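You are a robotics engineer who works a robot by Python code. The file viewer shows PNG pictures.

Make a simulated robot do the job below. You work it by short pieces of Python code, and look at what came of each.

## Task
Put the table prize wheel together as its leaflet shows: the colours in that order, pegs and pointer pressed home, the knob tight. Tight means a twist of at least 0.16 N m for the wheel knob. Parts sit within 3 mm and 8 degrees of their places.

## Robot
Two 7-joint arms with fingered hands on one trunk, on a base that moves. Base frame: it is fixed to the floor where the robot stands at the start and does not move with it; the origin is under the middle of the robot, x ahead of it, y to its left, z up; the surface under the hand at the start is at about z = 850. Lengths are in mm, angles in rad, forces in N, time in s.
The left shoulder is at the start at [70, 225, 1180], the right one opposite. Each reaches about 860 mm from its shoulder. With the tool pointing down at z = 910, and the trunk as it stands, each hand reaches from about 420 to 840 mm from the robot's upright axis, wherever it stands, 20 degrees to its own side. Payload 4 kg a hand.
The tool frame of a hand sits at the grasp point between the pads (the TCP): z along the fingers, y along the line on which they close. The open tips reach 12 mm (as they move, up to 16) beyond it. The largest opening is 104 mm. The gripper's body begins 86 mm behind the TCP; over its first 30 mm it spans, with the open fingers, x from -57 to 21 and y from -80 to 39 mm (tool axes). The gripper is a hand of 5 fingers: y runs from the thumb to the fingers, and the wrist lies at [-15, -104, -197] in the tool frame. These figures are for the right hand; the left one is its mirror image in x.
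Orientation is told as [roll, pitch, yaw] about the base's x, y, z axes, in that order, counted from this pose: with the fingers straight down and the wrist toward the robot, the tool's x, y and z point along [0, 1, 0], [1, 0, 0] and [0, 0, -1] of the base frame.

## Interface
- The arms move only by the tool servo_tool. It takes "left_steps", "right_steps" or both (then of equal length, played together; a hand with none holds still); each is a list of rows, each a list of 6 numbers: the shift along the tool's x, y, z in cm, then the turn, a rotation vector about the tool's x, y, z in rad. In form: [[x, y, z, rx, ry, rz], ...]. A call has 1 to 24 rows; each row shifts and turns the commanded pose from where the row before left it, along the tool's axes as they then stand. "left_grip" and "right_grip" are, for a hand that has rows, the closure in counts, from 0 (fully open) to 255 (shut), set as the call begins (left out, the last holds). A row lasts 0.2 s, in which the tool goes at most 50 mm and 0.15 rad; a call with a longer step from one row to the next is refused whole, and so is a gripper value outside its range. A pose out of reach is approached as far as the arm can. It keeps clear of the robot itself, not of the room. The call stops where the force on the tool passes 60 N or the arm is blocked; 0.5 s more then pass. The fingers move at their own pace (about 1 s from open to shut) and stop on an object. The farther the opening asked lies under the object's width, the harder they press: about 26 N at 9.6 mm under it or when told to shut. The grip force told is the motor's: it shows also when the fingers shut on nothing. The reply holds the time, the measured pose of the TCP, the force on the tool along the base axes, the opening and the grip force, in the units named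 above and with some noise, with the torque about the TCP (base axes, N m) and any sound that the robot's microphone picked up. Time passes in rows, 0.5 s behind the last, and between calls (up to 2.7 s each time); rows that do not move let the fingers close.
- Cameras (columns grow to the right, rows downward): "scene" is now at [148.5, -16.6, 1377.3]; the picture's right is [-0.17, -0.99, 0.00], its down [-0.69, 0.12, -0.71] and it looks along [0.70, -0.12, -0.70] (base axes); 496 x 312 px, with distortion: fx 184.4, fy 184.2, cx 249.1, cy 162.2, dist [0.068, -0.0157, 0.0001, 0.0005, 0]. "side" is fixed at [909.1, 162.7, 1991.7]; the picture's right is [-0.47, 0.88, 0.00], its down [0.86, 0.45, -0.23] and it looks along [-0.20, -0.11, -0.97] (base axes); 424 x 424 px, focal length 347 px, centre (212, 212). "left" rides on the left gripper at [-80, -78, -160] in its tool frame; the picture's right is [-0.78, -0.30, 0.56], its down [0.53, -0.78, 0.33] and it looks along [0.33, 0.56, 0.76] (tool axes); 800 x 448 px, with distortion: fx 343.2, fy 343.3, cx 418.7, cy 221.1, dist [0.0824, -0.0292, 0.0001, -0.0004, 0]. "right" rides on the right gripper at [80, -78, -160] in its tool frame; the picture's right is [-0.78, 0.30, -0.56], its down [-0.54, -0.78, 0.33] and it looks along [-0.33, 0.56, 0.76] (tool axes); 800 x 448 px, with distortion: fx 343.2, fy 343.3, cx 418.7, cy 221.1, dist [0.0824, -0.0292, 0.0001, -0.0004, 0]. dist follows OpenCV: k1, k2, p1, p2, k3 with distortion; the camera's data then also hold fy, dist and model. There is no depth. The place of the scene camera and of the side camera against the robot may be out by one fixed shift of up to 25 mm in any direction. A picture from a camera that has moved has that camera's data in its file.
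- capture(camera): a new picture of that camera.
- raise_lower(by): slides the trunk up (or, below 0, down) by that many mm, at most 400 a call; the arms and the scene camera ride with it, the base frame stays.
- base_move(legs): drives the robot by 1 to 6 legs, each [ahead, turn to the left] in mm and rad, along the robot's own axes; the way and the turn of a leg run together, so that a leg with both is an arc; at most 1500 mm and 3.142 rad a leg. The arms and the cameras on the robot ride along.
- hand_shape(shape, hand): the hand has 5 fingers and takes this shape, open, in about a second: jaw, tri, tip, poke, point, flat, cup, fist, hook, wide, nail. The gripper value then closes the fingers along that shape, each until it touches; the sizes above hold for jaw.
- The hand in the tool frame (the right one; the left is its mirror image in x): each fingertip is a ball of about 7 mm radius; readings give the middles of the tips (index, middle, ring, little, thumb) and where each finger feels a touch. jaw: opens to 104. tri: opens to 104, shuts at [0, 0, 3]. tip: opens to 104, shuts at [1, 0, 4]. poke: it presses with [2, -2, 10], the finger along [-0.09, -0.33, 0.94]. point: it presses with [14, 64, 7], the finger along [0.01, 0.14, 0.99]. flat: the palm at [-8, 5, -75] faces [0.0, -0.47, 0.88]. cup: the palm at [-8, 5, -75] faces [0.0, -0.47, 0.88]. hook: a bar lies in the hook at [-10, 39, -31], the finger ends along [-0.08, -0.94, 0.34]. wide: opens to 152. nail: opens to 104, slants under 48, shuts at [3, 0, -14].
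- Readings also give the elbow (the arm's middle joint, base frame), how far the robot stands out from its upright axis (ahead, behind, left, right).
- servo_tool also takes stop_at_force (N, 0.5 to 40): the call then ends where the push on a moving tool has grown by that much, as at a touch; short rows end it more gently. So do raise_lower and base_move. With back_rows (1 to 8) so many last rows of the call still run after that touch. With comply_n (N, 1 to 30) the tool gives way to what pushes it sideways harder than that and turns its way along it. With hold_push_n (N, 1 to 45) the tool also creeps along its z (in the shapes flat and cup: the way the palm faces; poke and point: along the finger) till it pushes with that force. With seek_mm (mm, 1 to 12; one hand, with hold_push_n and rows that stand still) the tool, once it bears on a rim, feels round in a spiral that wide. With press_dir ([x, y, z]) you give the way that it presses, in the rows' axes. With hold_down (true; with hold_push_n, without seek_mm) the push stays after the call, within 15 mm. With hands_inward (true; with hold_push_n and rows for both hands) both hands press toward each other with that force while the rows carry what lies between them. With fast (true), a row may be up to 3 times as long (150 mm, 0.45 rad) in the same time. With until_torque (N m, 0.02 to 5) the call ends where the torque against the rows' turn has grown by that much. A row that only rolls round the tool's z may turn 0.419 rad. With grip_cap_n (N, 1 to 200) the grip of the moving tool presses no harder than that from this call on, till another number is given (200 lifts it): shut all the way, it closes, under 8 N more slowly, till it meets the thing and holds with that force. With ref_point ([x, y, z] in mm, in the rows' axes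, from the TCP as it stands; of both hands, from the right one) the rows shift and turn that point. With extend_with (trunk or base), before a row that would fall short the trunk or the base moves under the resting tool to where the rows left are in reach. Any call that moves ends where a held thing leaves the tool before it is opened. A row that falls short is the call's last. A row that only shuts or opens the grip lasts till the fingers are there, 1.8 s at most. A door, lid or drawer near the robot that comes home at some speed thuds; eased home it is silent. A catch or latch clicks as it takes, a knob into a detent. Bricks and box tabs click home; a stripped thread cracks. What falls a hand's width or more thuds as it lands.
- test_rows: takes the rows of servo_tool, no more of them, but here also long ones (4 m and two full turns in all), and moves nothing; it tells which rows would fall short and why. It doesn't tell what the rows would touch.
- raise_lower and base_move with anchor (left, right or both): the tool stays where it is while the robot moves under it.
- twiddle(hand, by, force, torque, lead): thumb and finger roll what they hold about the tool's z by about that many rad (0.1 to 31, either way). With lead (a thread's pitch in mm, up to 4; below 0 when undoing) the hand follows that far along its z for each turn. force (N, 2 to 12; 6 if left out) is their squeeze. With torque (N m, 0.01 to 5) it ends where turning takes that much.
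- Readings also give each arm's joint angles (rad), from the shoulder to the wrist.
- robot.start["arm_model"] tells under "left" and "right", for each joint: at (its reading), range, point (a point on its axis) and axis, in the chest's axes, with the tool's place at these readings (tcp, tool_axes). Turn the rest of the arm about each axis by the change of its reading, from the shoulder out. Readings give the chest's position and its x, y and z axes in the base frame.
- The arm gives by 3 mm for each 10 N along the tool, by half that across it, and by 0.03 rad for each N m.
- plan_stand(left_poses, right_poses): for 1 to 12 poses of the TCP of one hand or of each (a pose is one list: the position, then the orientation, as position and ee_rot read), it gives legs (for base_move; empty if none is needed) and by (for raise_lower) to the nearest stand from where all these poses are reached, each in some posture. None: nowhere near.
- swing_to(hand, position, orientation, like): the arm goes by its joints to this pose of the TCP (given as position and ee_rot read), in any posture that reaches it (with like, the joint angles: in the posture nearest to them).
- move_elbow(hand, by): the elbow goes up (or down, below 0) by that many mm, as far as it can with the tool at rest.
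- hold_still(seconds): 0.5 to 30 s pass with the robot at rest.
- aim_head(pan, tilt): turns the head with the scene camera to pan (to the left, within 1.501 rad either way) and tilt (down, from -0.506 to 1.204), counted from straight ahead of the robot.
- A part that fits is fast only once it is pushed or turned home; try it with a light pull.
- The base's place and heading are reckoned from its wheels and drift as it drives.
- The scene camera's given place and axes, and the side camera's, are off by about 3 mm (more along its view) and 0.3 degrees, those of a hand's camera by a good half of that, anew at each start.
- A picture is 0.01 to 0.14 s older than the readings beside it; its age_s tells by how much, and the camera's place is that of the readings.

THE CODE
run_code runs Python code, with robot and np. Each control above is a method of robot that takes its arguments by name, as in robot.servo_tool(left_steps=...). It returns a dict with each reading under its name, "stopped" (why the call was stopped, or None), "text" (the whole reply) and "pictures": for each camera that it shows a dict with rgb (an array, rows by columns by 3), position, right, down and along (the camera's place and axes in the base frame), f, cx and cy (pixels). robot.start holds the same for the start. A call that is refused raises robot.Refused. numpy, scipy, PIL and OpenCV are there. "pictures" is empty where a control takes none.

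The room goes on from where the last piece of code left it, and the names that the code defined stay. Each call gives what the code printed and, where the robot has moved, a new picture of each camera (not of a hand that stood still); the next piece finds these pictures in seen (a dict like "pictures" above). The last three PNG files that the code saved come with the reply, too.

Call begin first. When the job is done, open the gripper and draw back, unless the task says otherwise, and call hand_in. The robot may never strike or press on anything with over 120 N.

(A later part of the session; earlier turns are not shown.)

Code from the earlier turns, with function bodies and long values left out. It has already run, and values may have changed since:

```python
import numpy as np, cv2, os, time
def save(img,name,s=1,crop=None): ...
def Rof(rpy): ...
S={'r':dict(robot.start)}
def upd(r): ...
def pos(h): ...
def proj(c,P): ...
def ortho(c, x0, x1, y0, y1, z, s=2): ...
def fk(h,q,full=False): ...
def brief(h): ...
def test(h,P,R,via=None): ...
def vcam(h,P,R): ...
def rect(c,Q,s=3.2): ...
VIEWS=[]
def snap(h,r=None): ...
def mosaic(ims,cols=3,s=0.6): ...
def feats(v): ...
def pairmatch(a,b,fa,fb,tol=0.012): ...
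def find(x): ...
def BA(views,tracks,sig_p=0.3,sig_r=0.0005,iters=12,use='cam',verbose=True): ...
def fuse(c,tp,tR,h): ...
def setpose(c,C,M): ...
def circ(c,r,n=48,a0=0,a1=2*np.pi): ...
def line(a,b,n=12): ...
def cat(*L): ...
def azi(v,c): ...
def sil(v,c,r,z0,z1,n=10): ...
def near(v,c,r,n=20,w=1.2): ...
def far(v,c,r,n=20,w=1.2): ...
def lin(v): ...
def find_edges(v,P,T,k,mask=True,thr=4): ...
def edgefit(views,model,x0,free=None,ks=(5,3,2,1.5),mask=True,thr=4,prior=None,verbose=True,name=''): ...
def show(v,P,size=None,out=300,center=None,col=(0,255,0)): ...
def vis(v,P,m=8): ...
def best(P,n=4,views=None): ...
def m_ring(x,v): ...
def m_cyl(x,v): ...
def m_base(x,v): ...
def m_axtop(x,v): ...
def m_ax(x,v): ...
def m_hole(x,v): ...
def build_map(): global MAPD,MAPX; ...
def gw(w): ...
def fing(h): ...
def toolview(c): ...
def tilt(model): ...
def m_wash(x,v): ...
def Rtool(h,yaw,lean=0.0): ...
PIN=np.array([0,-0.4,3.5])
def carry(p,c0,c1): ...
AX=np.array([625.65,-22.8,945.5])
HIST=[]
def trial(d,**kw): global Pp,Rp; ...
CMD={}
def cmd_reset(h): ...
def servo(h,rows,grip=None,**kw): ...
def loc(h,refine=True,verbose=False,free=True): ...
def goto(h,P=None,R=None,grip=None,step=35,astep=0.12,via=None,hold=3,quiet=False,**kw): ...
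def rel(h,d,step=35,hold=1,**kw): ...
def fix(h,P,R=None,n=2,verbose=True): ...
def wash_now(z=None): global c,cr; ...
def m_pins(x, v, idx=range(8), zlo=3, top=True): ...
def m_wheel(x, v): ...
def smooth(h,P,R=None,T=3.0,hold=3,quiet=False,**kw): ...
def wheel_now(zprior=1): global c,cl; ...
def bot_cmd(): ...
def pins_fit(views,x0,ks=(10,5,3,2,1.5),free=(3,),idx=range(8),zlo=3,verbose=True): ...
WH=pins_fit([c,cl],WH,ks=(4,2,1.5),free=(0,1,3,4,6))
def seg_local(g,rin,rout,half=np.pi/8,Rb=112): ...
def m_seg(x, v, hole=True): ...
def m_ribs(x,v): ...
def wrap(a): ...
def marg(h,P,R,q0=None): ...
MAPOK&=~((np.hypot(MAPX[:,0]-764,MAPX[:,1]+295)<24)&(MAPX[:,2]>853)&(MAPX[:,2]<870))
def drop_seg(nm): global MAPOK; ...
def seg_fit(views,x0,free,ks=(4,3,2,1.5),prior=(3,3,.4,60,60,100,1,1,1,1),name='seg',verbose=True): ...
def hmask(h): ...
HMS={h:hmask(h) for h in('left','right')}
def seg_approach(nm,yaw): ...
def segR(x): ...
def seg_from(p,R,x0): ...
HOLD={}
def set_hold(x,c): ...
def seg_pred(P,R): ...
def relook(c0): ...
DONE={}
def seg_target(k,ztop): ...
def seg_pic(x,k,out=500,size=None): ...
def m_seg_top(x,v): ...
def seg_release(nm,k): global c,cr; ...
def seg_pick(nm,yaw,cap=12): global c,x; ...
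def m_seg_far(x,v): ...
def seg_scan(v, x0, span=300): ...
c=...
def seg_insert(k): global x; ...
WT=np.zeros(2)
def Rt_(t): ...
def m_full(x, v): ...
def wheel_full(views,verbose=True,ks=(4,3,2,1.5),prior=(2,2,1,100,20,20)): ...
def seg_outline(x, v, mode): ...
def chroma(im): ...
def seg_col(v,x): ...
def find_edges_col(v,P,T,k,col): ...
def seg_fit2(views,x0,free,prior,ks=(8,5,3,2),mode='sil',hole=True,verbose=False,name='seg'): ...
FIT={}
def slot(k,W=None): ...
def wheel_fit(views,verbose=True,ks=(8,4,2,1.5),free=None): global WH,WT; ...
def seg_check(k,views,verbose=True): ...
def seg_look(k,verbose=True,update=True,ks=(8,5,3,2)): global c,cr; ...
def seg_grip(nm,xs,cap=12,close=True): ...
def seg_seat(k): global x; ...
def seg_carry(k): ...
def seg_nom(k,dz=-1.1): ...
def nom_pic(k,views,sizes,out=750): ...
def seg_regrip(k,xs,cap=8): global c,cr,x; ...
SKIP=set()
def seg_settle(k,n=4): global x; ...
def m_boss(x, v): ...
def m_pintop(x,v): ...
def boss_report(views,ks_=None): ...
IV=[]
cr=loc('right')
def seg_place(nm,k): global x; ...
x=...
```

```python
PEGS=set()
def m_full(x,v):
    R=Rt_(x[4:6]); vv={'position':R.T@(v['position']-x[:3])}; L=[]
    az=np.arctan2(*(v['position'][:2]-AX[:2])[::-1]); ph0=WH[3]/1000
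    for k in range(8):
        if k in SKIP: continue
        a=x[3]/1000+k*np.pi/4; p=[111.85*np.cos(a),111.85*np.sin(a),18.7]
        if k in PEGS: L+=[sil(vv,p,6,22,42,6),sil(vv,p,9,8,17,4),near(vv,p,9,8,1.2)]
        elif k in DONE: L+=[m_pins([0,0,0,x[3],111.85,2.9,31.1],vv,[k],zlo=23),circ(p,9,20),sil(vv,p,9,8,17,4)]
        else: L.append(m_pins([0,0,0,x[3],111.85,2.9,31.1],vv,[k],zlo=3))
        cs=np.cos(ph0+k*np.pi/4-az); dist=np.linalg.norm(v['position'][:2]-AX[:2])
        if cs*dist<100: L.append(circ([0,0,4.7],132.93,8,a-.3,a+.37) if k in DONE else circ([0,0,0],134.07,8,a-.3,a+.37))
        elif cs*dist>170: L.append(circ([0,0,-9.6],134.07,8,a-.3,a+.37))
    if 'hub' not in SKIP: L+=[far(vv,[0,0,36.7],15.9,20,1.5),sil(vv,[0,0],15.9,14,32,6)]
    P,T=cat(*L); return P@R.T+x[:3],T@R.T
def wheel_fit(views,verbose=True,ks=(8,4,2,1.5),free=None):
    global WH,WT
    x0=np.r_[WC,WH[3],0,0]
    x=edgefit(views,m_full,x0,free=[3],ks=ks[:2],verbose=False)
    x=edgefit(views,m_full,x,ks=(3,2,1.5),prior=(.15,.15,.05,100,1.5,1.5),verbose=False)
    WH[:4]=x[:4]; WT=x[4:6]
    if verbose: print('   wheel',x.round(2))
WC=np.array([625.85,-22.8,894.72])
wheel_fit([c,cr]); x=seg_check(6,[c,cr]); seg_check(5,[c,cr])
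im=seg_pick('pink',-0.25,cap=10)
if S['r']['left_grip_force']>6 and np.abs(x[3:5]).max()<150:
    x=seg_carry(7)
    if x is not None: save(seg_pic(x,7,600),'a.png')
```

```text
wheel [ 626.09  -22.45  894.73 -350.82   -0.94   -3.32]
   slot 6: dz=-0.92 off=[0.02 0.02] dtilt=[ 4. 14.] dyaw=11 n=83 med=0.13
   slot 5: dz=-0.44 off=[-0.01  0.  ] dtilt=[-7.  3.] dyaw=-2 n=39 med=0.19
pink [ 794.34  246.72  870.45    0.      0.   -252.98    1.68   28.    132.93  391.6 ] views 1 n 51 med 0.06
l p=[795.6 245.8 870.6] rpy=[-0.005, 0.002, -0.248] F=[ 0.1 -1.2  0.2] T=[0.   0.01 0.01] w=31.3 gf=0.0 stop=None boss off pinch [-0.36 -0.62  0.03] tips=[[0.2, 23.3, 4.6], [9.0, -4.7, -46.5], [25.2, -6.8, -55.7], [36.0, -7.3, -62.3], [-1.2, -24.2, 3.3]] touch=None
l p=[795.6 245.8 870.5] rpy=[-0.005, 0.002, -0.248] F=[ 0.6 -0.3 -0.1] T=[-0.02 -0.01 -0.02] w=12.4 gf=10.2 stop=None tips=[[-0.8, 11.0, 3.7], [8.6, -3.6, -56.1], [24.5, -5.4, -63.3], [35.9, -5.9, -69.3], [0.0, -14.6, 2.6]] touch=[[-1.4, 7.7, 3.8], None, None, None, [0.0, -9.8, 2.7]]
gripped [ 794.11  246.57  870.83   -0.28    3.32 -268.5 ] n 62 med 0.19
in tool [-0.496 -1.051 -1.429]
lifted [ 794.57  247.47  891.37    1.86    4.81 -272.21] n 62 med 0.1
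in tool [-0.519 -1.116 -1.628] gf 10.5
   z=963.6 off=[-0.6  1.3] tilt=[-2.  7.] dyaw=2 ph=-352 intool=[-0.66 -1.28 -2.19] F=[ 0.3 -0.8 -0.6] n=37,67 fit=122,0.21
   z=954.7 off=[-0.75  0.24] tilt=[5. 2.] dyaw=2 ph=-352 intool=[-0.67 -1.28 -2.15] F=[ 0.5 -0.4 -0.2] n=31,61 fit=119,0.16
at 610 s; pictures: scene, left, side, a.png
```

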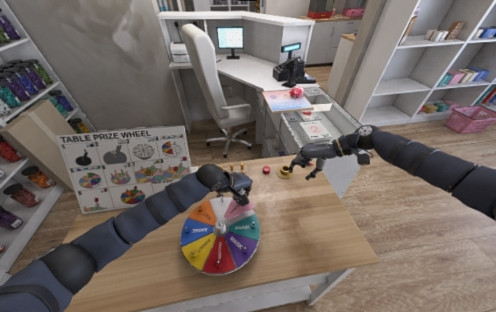

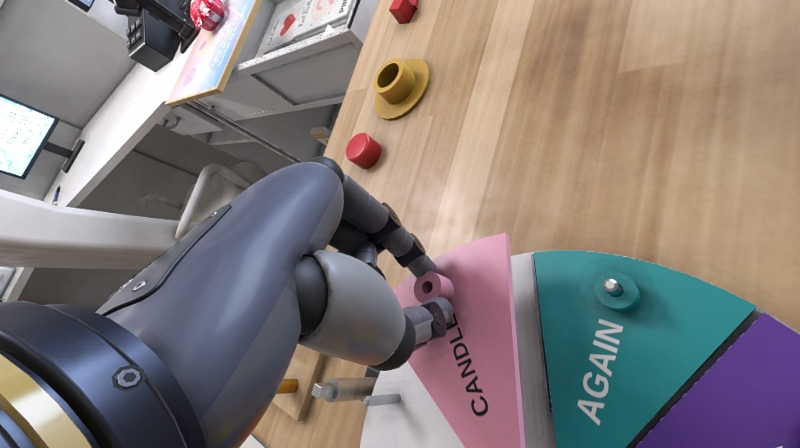

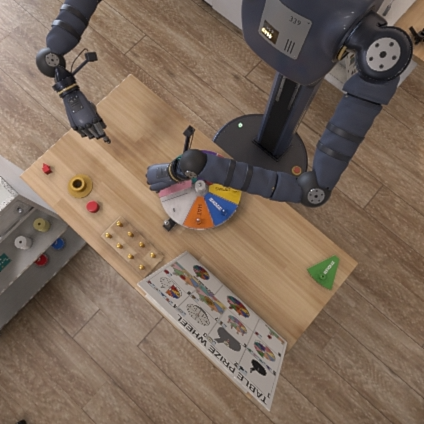

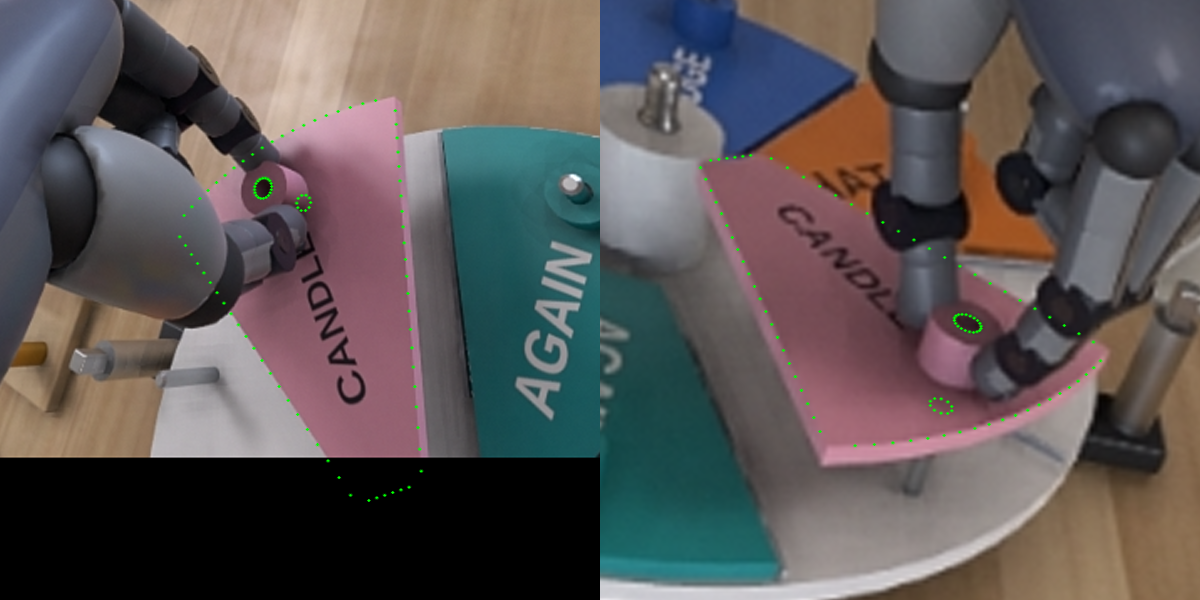

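```python
ok=seg_place('pink',7); print(ok)
if ok:
    im=seg_pick('green',0.3,cap=10)
    if S['r']['left_grip_force']>6 and np.abs(x[3:5]).max()<150:
        x=seg_carry(0)
        if x is not None: save(seg_pic(x,0,600),'b.png')
```

```text
z=949.4 off=[-1.17  0.05] tilt=[6. 1.] dyaw=-2 ph=-353 intool=[-0.65 -1.22 -2.15] F=[ 0.6 -0.4 -1.3] n=37,72 fit=121,0.25
   z=950.2 off=[-1.09 -0.19] tilt=[5. 0.] dyaw=-1 ph=-353 intool=[-0.62 -1.18 -2.04] F=[ 1.2  0.9 -0.1] n=36,59 fit=119,0.25
   z=950.3 off=[0.17 0.46] tilt=[ -5. -10.] dyaw=-2 ph=-352 intool=[-0.51 -1.08 -1.63] F=[-0.1  0.5 -0.3] n=35,63 fit=121,0.13
   z=942.9 off=[-0.08 -0.22] tilt=[ 4. -6.] dyaw=16 ph=-365 intool=[-0.8  -1.36 -2.27] F=[ 0.  -0.1 -0.6] n=24,70 fit=120,0.17
   z=935.3 off=[-0.25 -0.11] tilt=[-3.  1.] dyaw=44 ph=-377 intool=[-0.81 -1.21 -1.88] F=[-0.1 -1.3 -0.1] n=18,65 fit=120,0.10
   z=925.5 off=[0.68 0.74] tilt=[-1. -5.] dyaw=46 ph=-382 intool=[-0.67 -0.89 -1.28] F=[-0.2  0.   0.2] n=15,69 fit=101,0.10
   z=924.0 off=[0.01 0.58] tilt=[-6.  4.] dyaw=19 ph=-382 intool=[-0.82 -1.4  -2.14] F=[-0.2  0.5 -1.1] n=16,75 fit=97,0.13
   z=921.0 off=[0.38 0.  ] tilt=[-5.  8.] dyaw=5 ph=-382 intool=[-0.82 -1.43 -2.27] F=[ 0.   0.2 -0.5] n=17,71 fit=100,0.14
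   z=913.2 off=[ 2.56 -0.62] tilt=[ 7. 25.] dyaw=17 ph=-392 intool=[ 1.46  0.32 -0.81] F=[-0.6  1.   0.4] n=12,62 fit=97,0.32
   settled True
   wheel [ 625.64  -23.01  895.03 -390.18    0.2    -0.47]
   slot 7: dz=-1.09 off=[-0.05 -0.09] dtilt=[-2. -3.] dyaw=9 n=60 med=0.10
True
green [ 696.85  449.52  870.45    0.      0.   -252.38    1.68   28.    132.93  391.6 ] views 1 n 47 med 0.12
l p=[695.4 449.3 870.8] rpy=[0.0, -0.006, 0.299] F=[-0.7 -0.5  0.5] T=[0.   0.02 0.  ] w=30.9 gf=0.1 stop=None boss off pinch [0.29 1.04 0.57] tips=[[0.6, 22.5, 5.0], [9.1, -4.3, -46.8], [24.7, -6.9, -56.3], [36.0, -8.3, -62.3], [0.0, -24.3, 3.1]] touch=None
l p=[696.5 450.  869.8] rpy=[0.001, -0.006, 0.301] F=[ 0.6 -1.   0.5] T=[ 0.03 -0.02  0.  ] w=11.4 gf=9.9 stop=None tips=[[-1.1, 10.1, 3.6], [9.6, -2.8, -58.0], [24.8, -5.1, -64.8], [36.6, -5.8, -70.0], [-0.1, -16.3, 3.0]] touch=[[-1.6, 6.1, 4.4], None, None, None, [1.7, -10.4, 2.2]]
gripped [ 694.06  449.21  870.48   -2.75    1.27 -394.13] n 58 med 0.12
in tool [-0.261 -2.34  -1.728]
lifted [ 695.12  448.96  889.96  -41.37    8.07 -365.53] n 58 med 0.1
in tool [-0.443 -2.056 -1.788] gf 10.5
   z=960.8 off=[-0.28  0.3 ] tilt=[-29.   5.] dyaw=2 ph=-390 intool=[-0.51 -1.86 -1.78] F=[ 0.   1.  -0.6] n=60,50 fit=122,0.13
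   z=955.1 off=[1.09 0.24] tilt=[ 0. -5.] dyaw=-31 ph=-390 intool=[-0.25 -2.06 -1.83] F=[ 0.2  0.7 -0.5] n=40,51 fit=119,0.13
at 646 s; pictures: scene, left, side, a.png, b.png
```

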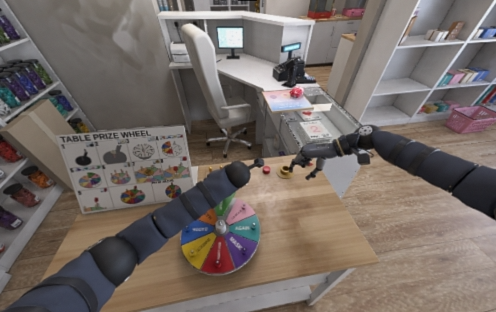

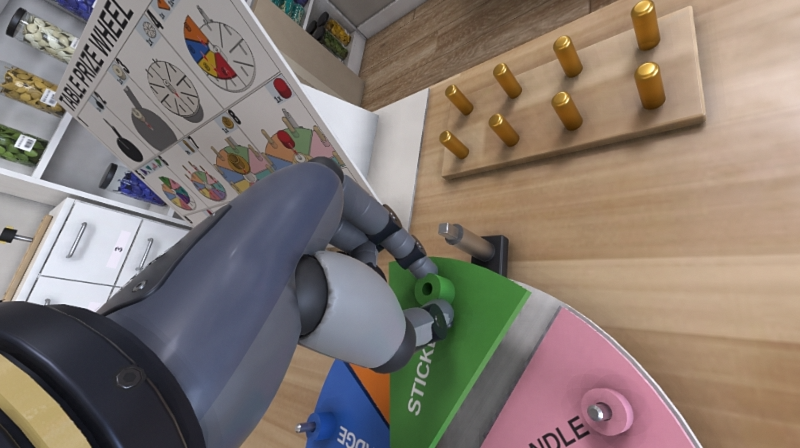

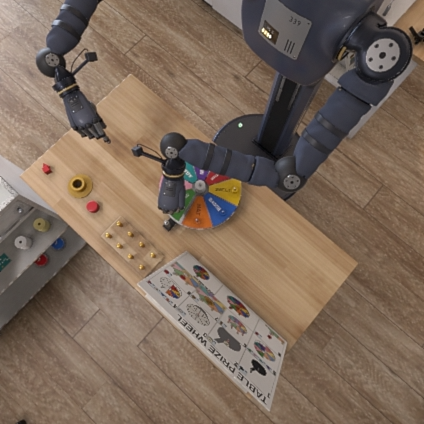

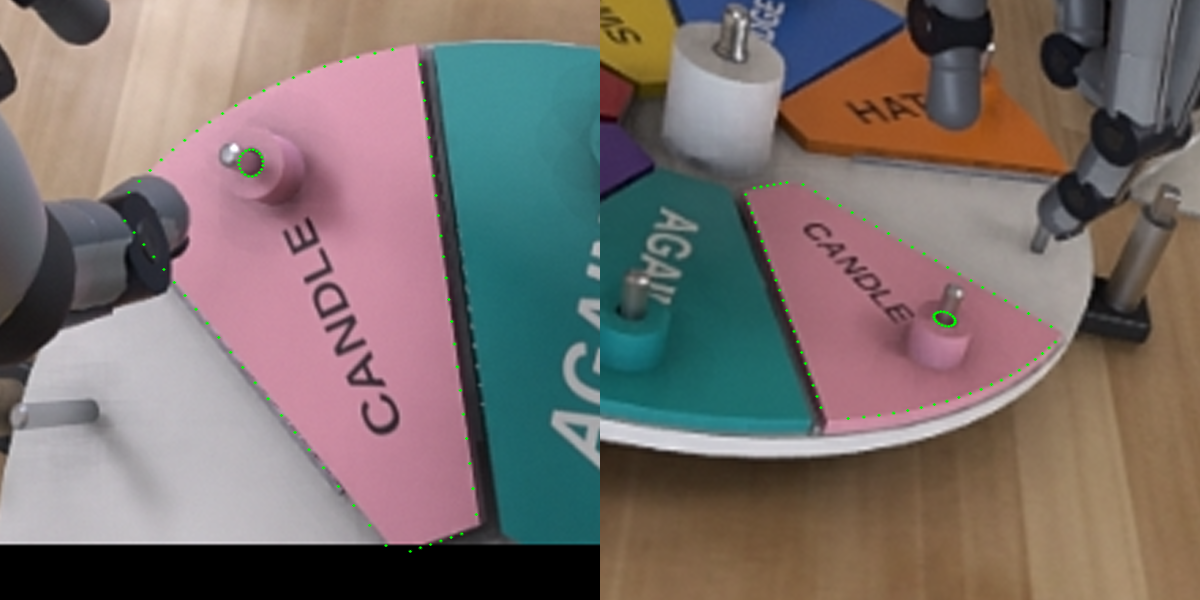

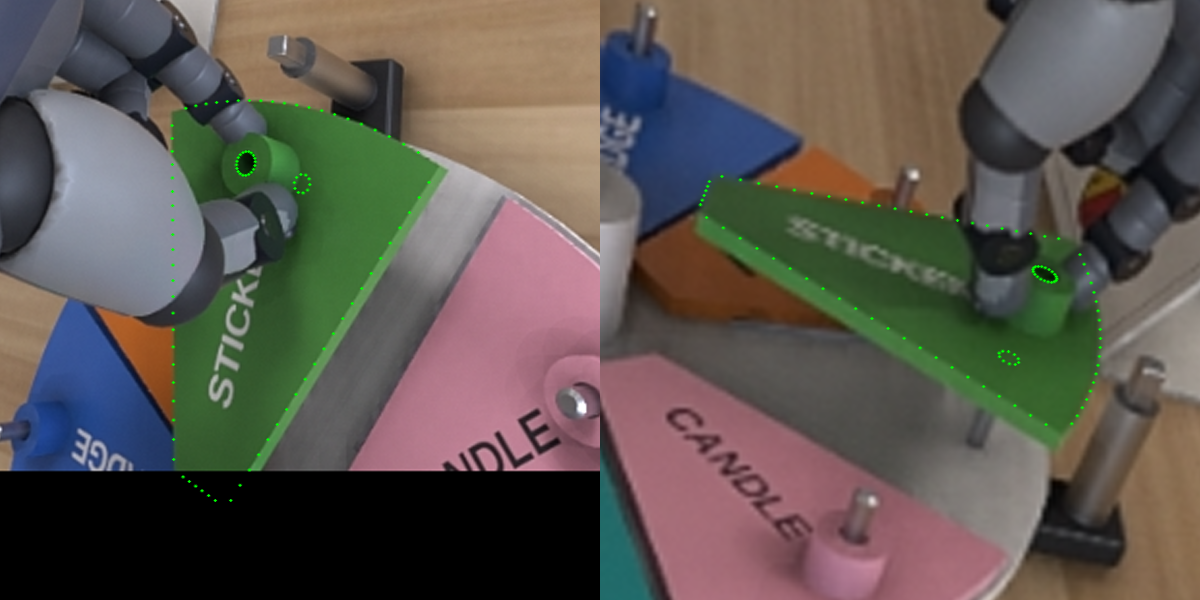

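```python
def seg_release(nm,k,w=24):
    global c,cr
    r=servo('left',[[0]*6]*2,gw(w)); print(fing('left')); rel('left',[0,0,14],step=4,hold=0,quiet=True); rel('left',[0,0,60],step=15,quiet=True); DONE[k]=nm
    c=loc('left'); c['mask']=HMS['left']; cr=loc('right'); wheel_fit([c,cr],ks=(12,8,4,2,1.5)); x=seg_check(k,[c,cr]); return x
print(seg_place('green',0))
```

```text
z=950.7 off=[-0.54  0.08] tilt=[-3.  9.] dyaw=-3 ph=-389 intool=[-0.28 -2.08 -1.91] F=[-1.   0.5  0.4] n=29,54 fit=121,0.14
   z=950.6 off=[-0.48  0.32] tilt=[ 6. -2.] dyaw=-0 ph=-389 intool=[-0.23 -2.04 -1.74] F=[ 0.2 -0.3 -0.9] n=35,55 fit=121,0.12
   z=943.1 off=[0.73 0.48] tilt=[-0. -5.] dyaw=-3 ph=-389 intool=[-0.2  -2.04 -1.66] F=[-0.2  0.8 -0.8] n=31,52 fit=120,0.11
   z=936.3 off=[0.71 0.16] tilt=[19. -5.] dyaw=-1 ph=-392 intool=[-0.34 -2.09 -1.77] F=[-0.2  0.5 -0.7] n=34,51 fit=118,0.09
   z=925.7 off=[0.62 0.36] tilt=[14. -5.] dyaw=31 ph=-399 intool=[-0.56 -2.   -1.83] F=[-1.5 -0.2 -0.4] n=27,58 fit=97,0.08
   z=923.9 off=[0.63 0.19] tilt=[19. -8.] dyaw=8 ph=-398 intool=[-0.52 -2.14 -1.94] F=[-1.6  0.9  0.4] n=36,58 fit=98,0.06
   z=919.2 off=[1.36 1.45] tilt=[ 70. -34.] dyaw=2 ph=-396 intool=[-0.43 -1.9  -0.48] F=[-1.  -0.4 -0.4] n=33,57 fit=98,0.28
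   z=914.9 off=[0.66 0.65] tilt=[-9. 39.] dyaw=39 ph=-396 intool=[ 0.27 -0.87 -2.26] F=[-1.3  0.6  0.8] n=24,60 fit=96,0.31
l p=[730.6 -65.  913.2] rpy=[0.07, -0.036, 0.237] F=[-1.1  0.7  0.5] T=[-0.02  0.02 -0.02] w=11.5 gf=10.0 stop=stopped in row 5 (left hand): the force on the tool changed by as much as was asked; the commanded pose now lies on the row's line, as far along as the tool got
   z=915.2 off=[-0.45 -1.27] tilt=[-53.  31.] dyaw=-19 ph=-396 intool=[-0.06 -2.05 -3.41] F=[-1.1  0.7  0.5] n=23,58 fit=96,0.26
l p=[731.5 -65.5 910.6] rpy=[0.071, -0.035, 0.254] F=[-0.3  0.5  0.9] T=[-0.02 -0.01  0.03] w=11.8 gf=10.0 stop=stopped in row 5 (left hand): the force on the tool changed by as much as was asked; the commanded pose now lies on the row's line, as far along as the tool got
   z=914.3 off=[-0.55 -1.41] tilt=[-51.  41.] dyaw=-14 ph=-397 intool=[-0.3  -1.74 -3.74] F=[-0.3  0.5  0.9] n=29,54 fit=97,0.32
l p=[730.1 -67.2 912.4] rpy=[0.07, -0.034, 0.271] F=[-0.2  0.1  0.6] T=[-0.01  0.    0.03] w=11.5 gf=10.4 stop=stopped in row 4 (left hand): the force on the tool changed by as much as was asked; the commanded pose now lies on the row's line, as far along as the tool got
   z=915.1 off=[-0.74 -1.09] tilt=[-47.  37.] dyaw=-12 ph=-405 intool=[ 0.04 -1.79 -3.74] F=[-0.2  0.1  0.6] n=28,61 fit=97,0.26
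   settled False
False
at 660 s; pictures: scene, left, side, a.png
```

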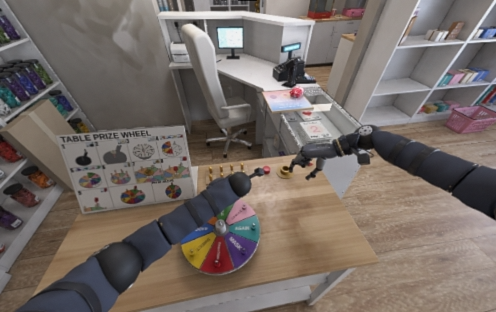

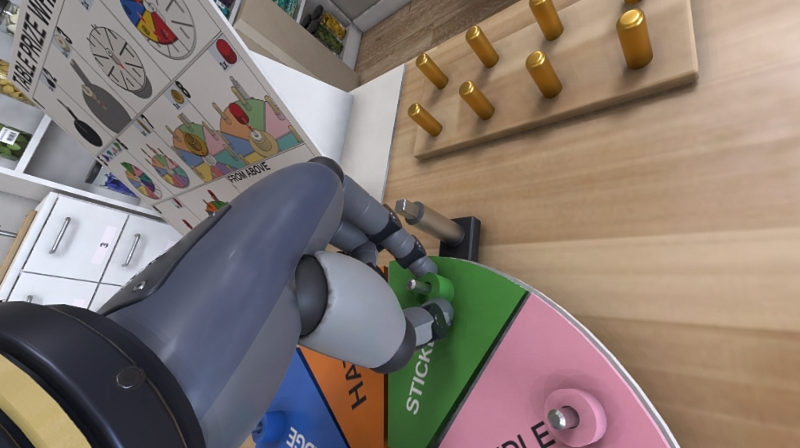

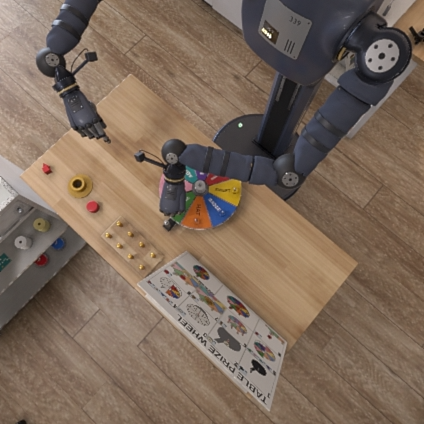

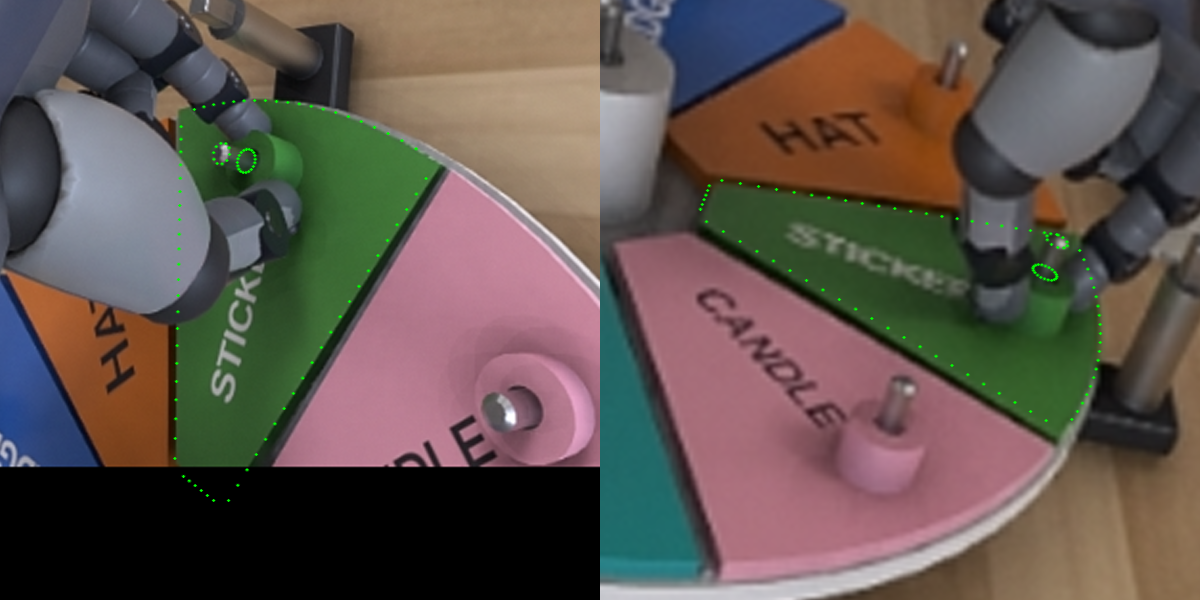

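```python
x=seg_release('green',0)
IV=[]
for P,R in [([640,40,1020],[0,0.1,-0.2]),([620,20,1020],[0,0.1,-0.7]),([700,150,1010],[0,-0.05,-1.2])]:
    t=test('left',P,R)
    if not t.startswith('every'): print(P,R,t[:200]); continue
    goto('left',P,R,quiet=True); v=loc('left',verbose=True); v['mask']=HMS['left']; IV.append(v)
goto('right',[650,-170,1040],[0,0.0,0.65],quiet=True); cr=loc('right',verbose=True); IV.append(cr); wheel_fit(IV)
def seg_all(views):
    for k in range(8):
        p,a=slot(k); vs=[v for v in views if vis(v,p+[0,0,20],14)]
        b=edgefit(vs,m_boss,p+[0,0,18.7],ks=(3,2,1.5),verbose=False,prior=[.3,.3,3],thr=2.5)
        xs=seg_fit2(vs,np.r_[b,WT,a*1000,1.68,28,132.93,391.6],[2,3,4,5],(.25,.25,2,30,30,60),ks=(4,3,2),mode='top',hole=False)
        print(k,DONE.get(k),'views',len(vs),'boss',(b-p).round(2),'plate',round(xs[2]-p[2],2),'dtilt',(xs[3:5]-WT).round(0),'dyaw',round(wrap(xs[5]/1000-a)*1000),round(FIT['med'],2))
seg_all(IV)
save(ortho(cr,476,776,-173,127,899.4,2.5),'a.png')
```

```text
tips=[[0.5, 16.2, 5.2], [9.6, -2.8, -58.0], [24.8, -4.1, -65.8], [36.6, -5.8, -70.0], [-0.4, -22.0, 2.0]] touch=[None, None, None, None, [-4.0, -25.5, 12.0]]
   wheel [ 625.71  -22.81  895.03 -407.19    1.22   -0.34]
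   slot 0: dz=-1.30 off=[ 0.34 -0.  ] dtilt=[ 3. -8.] dyaw=-20 n=75 med=0.18
l loc [ 636.81   44.25 1020.84] [0.0001, 0.0984, -0.2004] d [-0.79 -0.11  0.34] n 236 sd [0.12 0.09 0.1 ]
l loc [ 621.6    17.72 1019.16] [-0.0005, 0.0993, -0.698] d [-0.56  0.1  -0.1 ] n 62 sd [0.19 0.13 0.11]
l loc [ 699.95  150.75 1012.62] [0.0014, -0.0541, -1.2038] d [-0.31  0.47  0.01] n 79 sd [0.14 0.1  0.12]
r loc [ 649.58 -169.32 1039.85] [0.0015, 0.0039, 0.6504] d [ 0.13 -0.3  -0.15] n 95 sd [0.17 0.17 0.2 ]
   wheel [ 625.93  -22.69  894.81 -408.19   -2.3    -1.51]
0 green views 4 boss [ 0.67 -0.51 18.35] plate 19.5 dtilt [22. 32.] dyaw -11 0.19
1 orange views 3 boss [ 0.19  0.28 18.49] plate 18.74 dtilt [0. 4.] dyaw -9 0.1
2 blue views 3 boss [-0.26 -0.06 18.59] plate 18.79 dtilt [ 0. -0.] dyaw 12 0.09
3 yellow views 4 boss [ 0.11  0.03 18.7 ] plate 18.86 dtilt [ 0. -3.] dyaw 7 0.1
4 red views 3 boss [ 0.39 -0.14 18.67] plate 19.36 dtilt [14. -6.] dyaw 7 0.21
5 purple views 3 boss [ 0.34 -0.57 18.63] plate 18.81 dtilt [ 7. -0.] dyaw 6 0.19
6 teal views 3 boss [-0.48 -0.19 18.4 ] plate 18.09 dtilt [ 5. -1.] dyaw 9 0.08
7 pink views 4 boss [ 0.07 -0.34 18.41] plate 18.49 dtilt [ 5. -2.] dyaw 8 0.15
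at 671 s; pictures: scene, right, left, side, a.png
```

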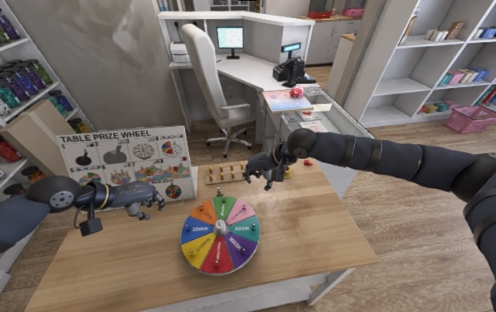

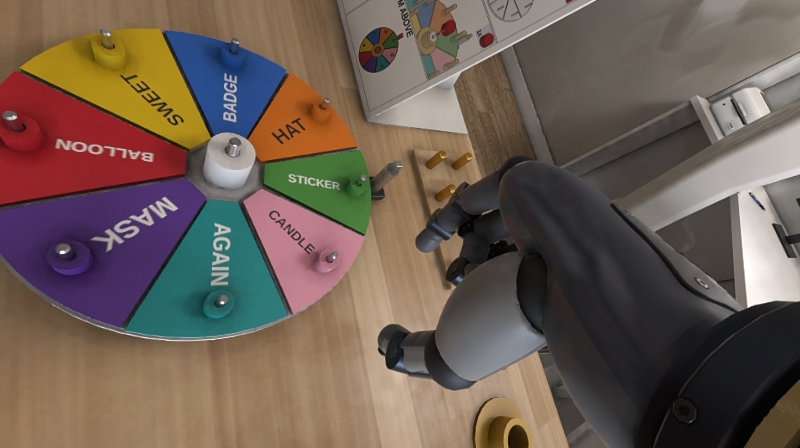

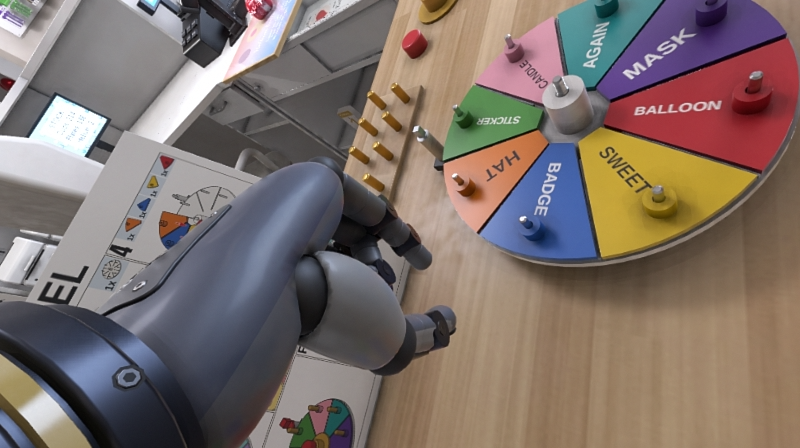

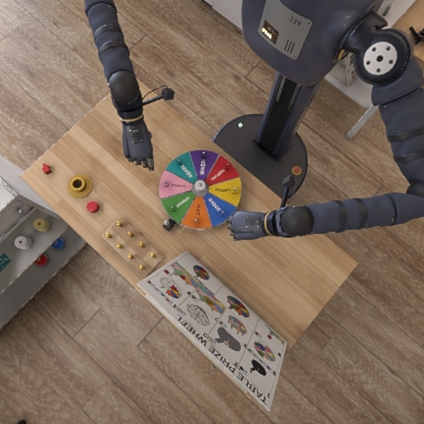

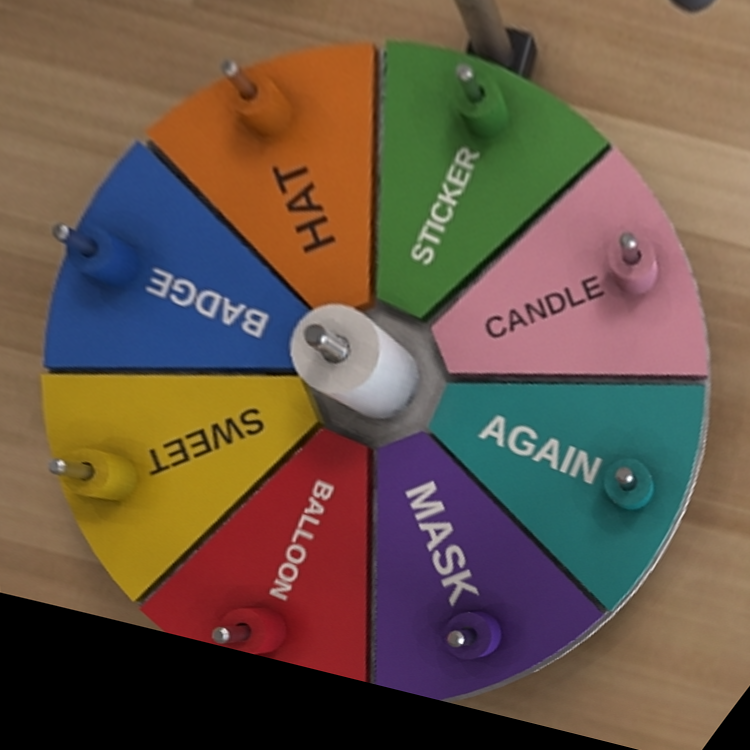

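```python
def m_peg(x,v): return cat(sil(v,x,x[3],x[2]-22,x[2]-4,8),far(v,[x[0],x[1],x[2]-1],x[3]-0.6,10,1.2))
def m_peg2(x,v): return cat(m_peg(x,v),near(v,[x[0],x[1],x[4]],x[3],10,1.2))
PG0=[(887,-53),(874,-101),(861,-150),(849,-198),(935,-66),(922,-114),(910,-162),(897,-210)]
allv=VIEWS+HIST; PG=[]; ims=[]
for p in PG0:
    vs=best(np.array([*p,875]),5,VIEWS[10:])+best(np.array([*p,875]),4,[v for v in VIEWS[:10]])+best(np.array([*p,875]),2,[v for v in HIST if v['hand']=='left' and v['nin']>20])
    xp=edgefit(vs,m_peg2,[*p,890,6,860],ks=(6,4,2,1.5),name='peg'); PG.append(xp)
    if len(PG) in(2,4): ims+=[show(v,m_peg2(xp,v)[0]) for v in (vs[:2]+vs[-2:])]
save(mosaic(ims,4,1),'a.png')
for cz in (1330,1200,1120):
    CH=np.array([173.1,61.7,cz])
    for h,ys in (('right',(-0.3,0.1,0.5)),('left',(-0.2,-0.6,-1.0))):
        for y in ys:
            print(cz,h,y,[ '%.0f/%.2f'%marg(h,np.r_[PG[i][:2],885],Rof([0,0,y]))[:2] for i in(0,3,4,7)])
```

```text
peg [885.83 -53.64 894.6    6.31 860.85] views 9 n 302 med 0.09
peg [ 873.4  -101.96  894.56    6.3   860.74] views 9 n 317 med 0.11
peg [ 860.89 -150.32  894.62    6.35  860.77] views 10 n 350 med 0.14
peg [ 848.39 -198.7   894.4     6.36  860.81] views 9 n 314 med 0.15
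peg [934.24 -66.09 894.64   6.31 860.81] views 6 n 207 med 0.09
peg [ 921.83 -114.5   887.46    6.32  860.74] views 9 n 308 med 0.11
peg [ 909.4  -162.87  892.1     6.33  860.67] views 9 n 285 med 0.11
peg [ 896.93 -211.15  888.93    6.35  860.68] views 9 n 273 med 0.13
1330 right -0.3 ['17/0.05', '0/0.52', '54/0.06', '13/0.09']
1330 right 0.1 ['12/0.09', '0/0.56', '51/0.09', '17/0.09']
1330 right 0.5 ['22/0.09', '0/0.36', '61/0.09', '35/0.09']
1330 left -0.2 ['0/0.46', '26/0.05', '18/0.09', '62/0.05']
1330 left -0.6 ['0/0.51', '19/0.05', '21/0.09', '58/0.08']
1330 left -1.0 ['0/0.27', '29/0.09', '38/0.09', '68/0.09']
1200 right -0.3 ['0/0.21', '0/0.65', '22/0.05', '0/0.48']
1200 right 0.1 ['0/0.31', '0/0.70', '18/0.09', '0/0.51']
1200 right 0.5 ['0/0.28', '0/0.66', '30/0.09', '4/0.09']
1200 left -0.2 ['0/0.59', '0/0.11', '0/0.42', '31/0.05']
1200 left -0.6 ['0/0.65', '0/0.22', '0/0.45', '25/0.06']
1200 left -1.0 ['0/0.61', '0/0.18', '7/0.09', '36/0.09']
1120 right -0.3 ['0/0.25', '0/0.67', '14/0.05', '0/0.52']
1120 right 0.1 ['0/0.34', '0/0.72', '10/0.07', '0/0.56']
1120 right 0.5 ['0/0.33', '0/0.69', '21/0.09', '0/0.34']
1120 left -0.2 ['0/0.61', '0/0.17', '0/0.46', '23/0.05']
1120 left -0.6 ['0/0.67', '0/0.27', '0/0.50', '17/0.05']
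1120 left -1.0 ['0/0.64', '0/0.25', '0/0.24', '27/0.09']
at 671 s; pictures: a.png
```

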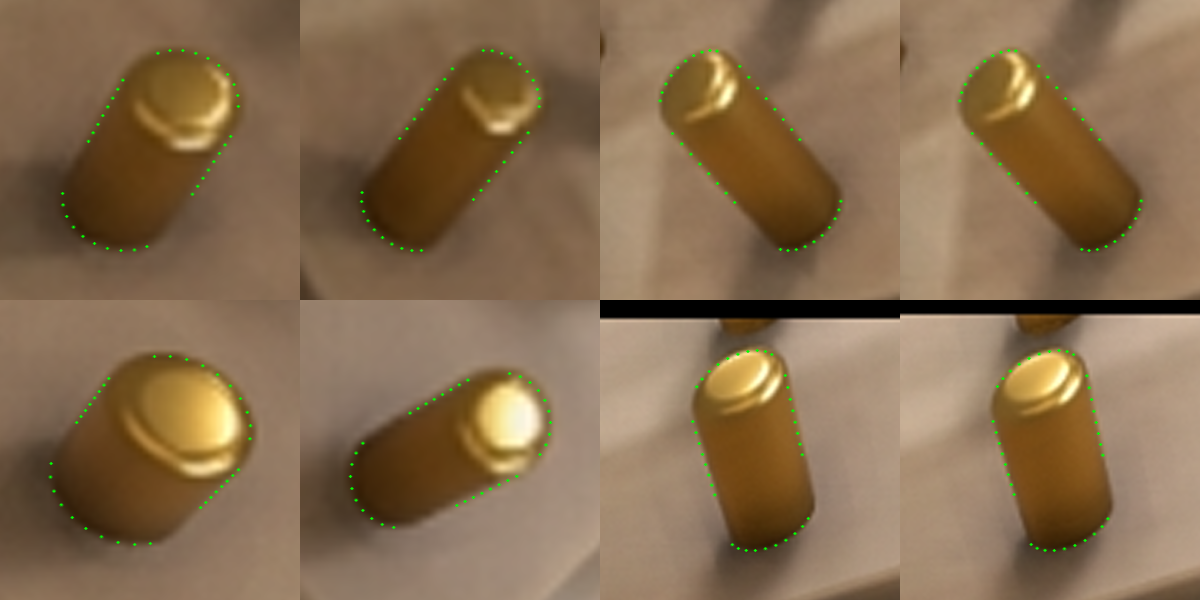

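```python
for p in PG: p[2]=894.6;p[3]=6.33;p[4]=860.8
CH=np.array([173.1,61.7,1215])
for k in range(8):
    p,a=slot(k); s=f'{k} {p[:2].round()} '
    for h,ys in (('left',(-0.2,-0.7,-1.2,-1.7)),('right',(-0.3,0.2,0.7,1.2))):
        s+=h+' '+' '.join('%.1f:%.0f/%.2f'%(y,*marg(h,p+[0,0,65],Rof([0,0,y]))[:2]) for y in ys)+' | '
    print(s)
for i in range(8):
    print(i,' '.join(h+' '+' '.join('%.1f:%.0f/%.2f'%(y,*marg(h,np.r_[PG[i][:2],885],Rof([0,0,y]))[:2]) for y in ys) for h,ys in (('left',(-0.3,-0.6)),('right',(-0.2,0.1)))))
```

```text
0 [729. -67.] left -0.2:0/0.34 -0.7:0/0.64 -1.2:0/0.80 -1.7:0/0.68 | right -0.3:0/0.33 0.2:0/0.63 0.7:0/0.78 1.2:0/0.70 | 
1 [730.  19.] left -0.2:0/0.36 -0.7:0/0.61 -1.2:0/0.75 -1.7:0/0.62 | right -0.3:0/0.30 0.2:0/0.53 0.7:0/0.59 1.2:0/0.55 | 
2 [670.  80.] left -0.2:0/0.28 -0.7:0/0.31 -1.2:0/0.45 -1.7:0/0.65 | right -0.3:0/0.15 0.2:0/0.43 0.7:0/0.52 1.2:0/0.52 | 
3 [585.  81.] left -0.2:5/0.05 -0.7:3/0.05 -1.2:0/0.16 -1.7:0/0.33 | right -0.3:0/0.05 0.2:0/0.25 0.7:0/0.50 1.2:0/0.62 | 
4 [523.  22.] left -0.2:2/0.05 -0.7:16/0.05 -1.2:0/0.05 -1.7:0/0.21 | right -0.3:0/0.05 0.2:0/0.14 0.7:0/0.21 1.2:0/0.33 | 
5 [522. -64.] left -0.2:0/0.05 -0.7:0/0.20 -1.2:0/0.24 -1.7:0/0.38 | right -0.3:0/0.05 0.2:0/0.06 0.7:0/0.13 1.2:0/0.28 | 
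6 [ 581. -125.] left -0.2:0/0.05 -0.7:0/0.36 -1.2:0/0.56 -1.7:0/0.71 | right -0.3:0/0.11 0.2:0/0.23 0.7:0/0.33 1.2:0/0.52 | 
7 [ 667. -127.] left -0.2:0/0.23 -0.7:0/0.54 -1.2:0/0.71 -1.7:0/0.66 | right -0.3:0/0.27 0.2:0/0.54 0.7:0/0.66 1.2:0/0.66 | 
0 left -0.3:0/0.61 -0.6:0/0.64 right -0.2:0/0.23 0.1:0/0.29
1 left -0.3:0/0.48 -0.6:0/0.52 right -0.2:0/0.40 0.1:0/0.45
2 left -0.3:0/0.33 -0.6:0/0.38 right -0.2:0/0.54 0.1:0/0.58
3 left -0.3:0/0.14 -0.6:0/0.21 right -0.2:0/0.66 0.1:0/0.69
4 left -0.3:0/0.42 -0.6:0/0.43 right -0.2:22/0.05 0.1:21/0.09
5 left -0.3:0/0.22 -0.6:0/0.12 right -0.2:6/0.09 0.1:6/0.09
6 left -0.3:13/0.08 -0.6:12/0.09 right -0.2:0/0.33 0.1:0/0.35
7 left -0.3:30/0.05 -0.6:28/0.06 right -0.2:0/0.49 0.1:0/0.49
at 671 s; pictures: none, as the robot has not moved
```

```python
goto('left',[690,240,1180],[0,-0.1,-1.1],quiet=True); goto('right',[740,-210,1150],[0,0,0.3],quiet=True)
r=upd(robot.raise_lower(by=1205-S['r']['chest position'][2])); print(r['chest position']); upd(robot.hold_still(seconds=0.5)); cmd_reset('left');cmd_reset('right')
CH=np.array(S['r']['chest position'])
pts=np.array([slot(k)[0]+[0,0,z] for k in range(8) for z in(0,75)]); cand=[]
for X_ in(660,700,740):
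 for Y_ in(220,250):
  for Z_ in(980,1010,1040):
   for yw in(-1.1,-1.3,-1.5,-1.7):
    for pt in(-0.5,-0.35,-0.2,0):
     for ro in(0,-0.2,-0.4):
      vc=vcam('left',[X_,Y_,Z_],[ro,pt,yw]); u=proj(vc,pts)
      if u[:,0].min()>440 and u[:,0].max()<785 and u[:,1].min()>15 and u[:,1].max()<330: cand.append((np.linalg.norm(vc['position']-AX),[X_,Y_,Z_],[ro,pt,yw]))
cand.sort(key=lambda t:t[0]); print(len(cand)); n=0
for d,P,R in cand:
    e_,m_,q=marg('left',P,Rof(R))
    if e_<1 and m_>0.2: print(round(d),P,R,round(m_,2),vcam('left',P,R)['position']); n+=1
    if n>7: break
print(pos('left'),pos('right'))
```

```text
[172.5, 60.8, 1202.8]
95
395 [700, 220, 1010] [-0.2, -0.35, -1.1] 0.6 [ 598.569  316.512 1145.659]
398 [700, 220, 980] [-0.4, -0.35, -1.1] 0.53 [ 629.07   334.276 1121.125]
400 [700, 220, 1010] [-0.2, -0.5, -1.1] 0.3 [ 590.046  333.258 1124.407]
400 [740, 220, 980] [-0.4, -0.35, -1.1] 0.7 [ 669.07   334.276 1121.125]
403 [660, 220, 1040] [0, -0.5, -1.1] 0.3 [ 523.059  312.688 1143.258]
405 [700, 220, 1010] [-0.4, -0.2, -1.1] 0.55 [ 639.319  314.139 1169.568]
405 [700, 220, 980] [-0.4, -0.5, -1.1] 0.65 [ 620.187  351.73  1099.513]
405 [740, 220, 980] [-0.2, -0.5, -1.3] 0.71 [ 654.739  352.845 1094.407]
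[ 689.2  239.2 1050.6] [ 740.4 -211.  1022. ]
at 678 s; pictures: scene, right, left, side
```

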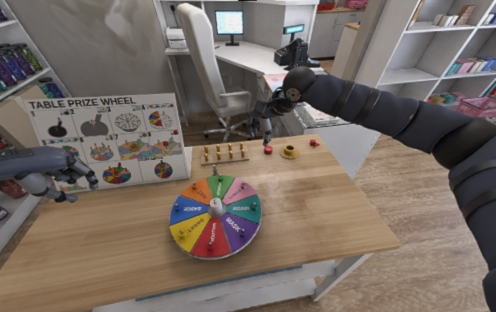

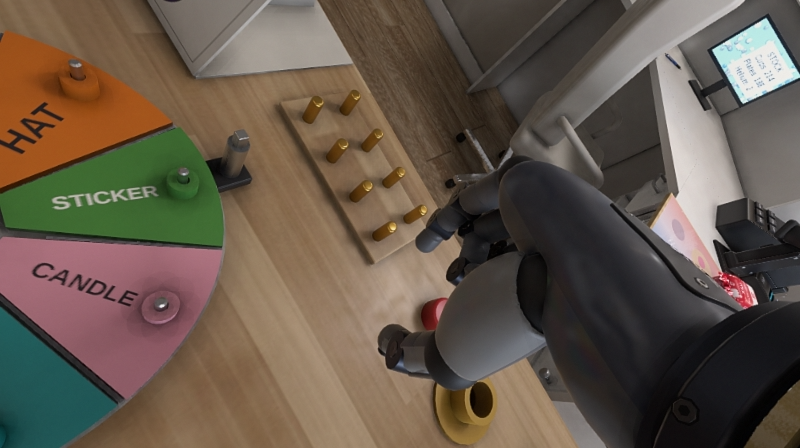

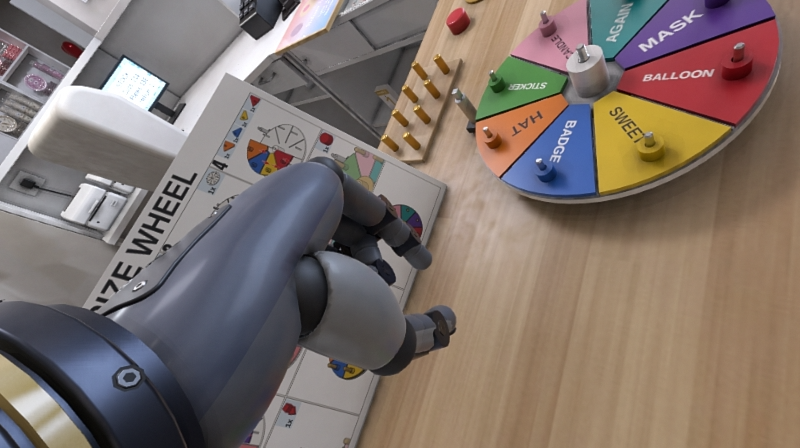

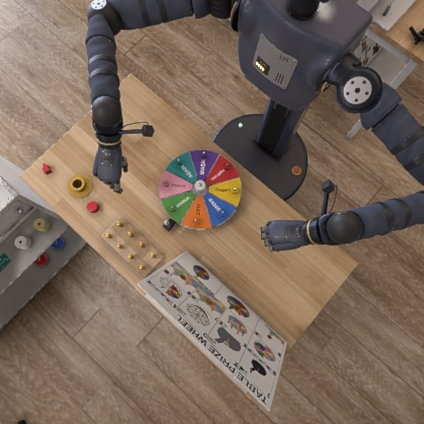

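```python
MAPOK&=~((np.abs(MAPX[:,0]-890)<60)&(np.abs(MAPX[:,1]+132)<100)&(MAPX[:,2]>863)&(MAPX[:,2]<900))
MAPOK&=~((np.hypot(MAPX[:,0]-AX[0],MAPX[:,1]-AX[1])<136)&(MAPX[:,2]>853)&(MAPX[:,2]<940))
PL=33.8
def m_pegb(x,v):
    # origin: bottom centre
    return cat(sil(v,x,6.33,x[2]+2,x[2]+PL-4,14),far(v,[x[0],x[1],x[2]+PL-1],5.75,12,1.3),near(v,x[:3],6.33,10,1.2))
MPEG=tilt(m_pegb)
def pegmask(h):
    M=np.full((448,800),255,np.uint8)
    P=np.array([(412,250),(425,215),(440,185),(510,148),(560,160),(640,205),(745,305),(800,290),(800,448),(560,448),(535,370),(470,385),(420,370),(388,345),(388,298),(438,303),(445,280),(440,262)])
    if h=='left': P=np.c_[838-P[:,0],P[:,1]]; P[6:8,0]=0
    cv2.fillPoly(M,[P],0); return M
PM={h:pegmask(h) for h in('left','right')}
def peg_pred(P,R): 
    p=P+R@HOLD['p']; z=R@HOLD['ax']; return np.r_[p,-z[1]*1000,z[0]*1000]
def peg_hold(x,c): HOLD['p']=c['R'].T@(x[:3]-c['P']); HOLD['ax']=c['R'].T@Rt_(x[3:5])@[0,0,1]
def peg_approach(i,yaw=0.12,pitch=0.0,zp=881.0):
    h='right'; pg=PG[i]; R=Rof([0,pitch,yaw]); P=np.r_[pg[:2],zp]-R@PIN; m=CMD[h]
    via=[(np.r_[m['P'][:2],max(m['P'][2],985)],m['R']),(np.r_[P[:2]-[25,0],975],R),(P+[0,0,45],R)]
    t=test(h,P,R,via=via)
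    if not t.startswith('every'): print(t[:400]); return None
    goto(h,P+[0,0,45],R,grip=gw(25),via=via[:2],quiet=True); loc(h)
    goto(h,P+[0,0,30],R,step=10,hold=1,quiet=True); loc(h)
    r=goto(h,P,R,step=4,stop_at_force=2.5,hold=1,quiet=True)
    for j in range(3):
        c=loc(h); c['mask']=PM[h]
        x=edgefit([c],MPEG,[*pg[:2],860.8,0,0],free=[0,1],ks=(4,3,2,1.5),verbose=False); off=c['R'].T@(np.r_[x[:2],zp]-c['P'])-PIN
        if (abs(off[0])<0.5 and abs(off[1])<1.0) or j==2: break
        goto(h,CMD[h]['P']+c['R']@(off*[.8,.8,.5]),R,hold=1,quiet=True)
    print('peg',i,x[:2].round(2),'known',pg[:2].round(2),'off pinch',off.round(2),brief(h)); return x,c
xp,c=peg_approach(3); c0=c
r=servo('right',[[0]*6]*5,255,grip_cap_n=15); print(brief('right'),fing('right'))
cg=loc('right',free=False); cg['mask']=PM['right']; xg=edgefit([cg],MPEG,xp,free=[0,1,3,4],prior=[1,1,1,50,50],ks=(4,3,2,1.5),name='gripped'); peg_hold(xg,cg)
r=rel('right',[0,0,20],step=2,stop_at_force=6); print(fing('right'))
c=loc('right'); c['mask']=PM['right']; x=edgefit([c],MPEG,peg_pred(c['P'],c['R']),prior=[1,1,.4,50,50],ks=(4,3,2,1.5),name='lifted'); print(HOLD); peg_hold(x,c); print(HOLD['p'],HOLD['ax'])
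save(np.hstack([show(v,MPEG(xx,v)[0],size=110,out=450) for v,xx in((c0,xp),(cg,xg),(c,x))]),'a.png')
```

```text
peg 3 [ 848.36 -198.27] known [ 848.39 -198.7 ] off pinch [-0.42  0.26  0.03] r p=[ 848.9 -198.2  884.6] rpy=[0.004, 0.003, 0.118] F=[0.5 0.7 0.1] T=[ 0.    0.02 -0.01] w=22.9 gf=0.0 stop=None
r p=[ 849.3 -198.6  884.7] rpy=[0.004, 0.003, 0.117] F=[ 0.5 -0.2  0.6] T=[ 0.01  0.   -0.02] w=6.4 gf=7.2 stop=None tips=[[0.7, 11.2, 5.4], [-8.0, -4.5, -55.7], [-25.1, -5.9, -64.6], [-36.2, -7.2, -69.4], [2.5, -12.1, 2.7]] touch=[[1.6, 5.9, 4.9], None, None, None, [2.4, -6.1, 3.4]]
gripped [ 848.02 -198.21  860.8   -12.66    5.11] views 1 n 44 med 0.12
r p=[ 849.1 -196.8  905.4] rpy=[0.004, 0.003, 0.117] F=[ 0.3  0.6 -1.4] T=[ 0.02 -0.01  0.02] w=5.3 gf=6.7 stop=None
tips=[[1.2, 8.7, 3.5], [-8.3, -3.5, -58.9], [-25.1, -4.9, -66.2], [-36.9, -4.3, -70.1], [-4.6, -12.4, 1.6]] touch=[[-1.3, 4.8, 3.5], None, None, None, [-4.9, -6.9, 3.4]]
lifted [ 850.24 -196.33  881.69  144.96    7.08] views 1 n 37 med 0.47
{'p': array([ 0.175, -0.72 , 23.889]), 'R': array([[-0.636,  0.769,  0.07 ],
       [ 0.772,  0.635,  0.036],
       [-0.017,  0.076, -0.997]]), 'x': array([ 728.676,  -65.053,  950.59 ,    6.234,   -1.828, -389.454,    1.68 ,   28.   ,  132.93 ,  391.6  ]), 'ax': array([ 0.016,  0.004, -1.   ])}
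[ 0.823  1.283 23.874] [-0.14  -0.014 -0.99 ]
at 689 s; pictures: scene, right, side, a.png
```

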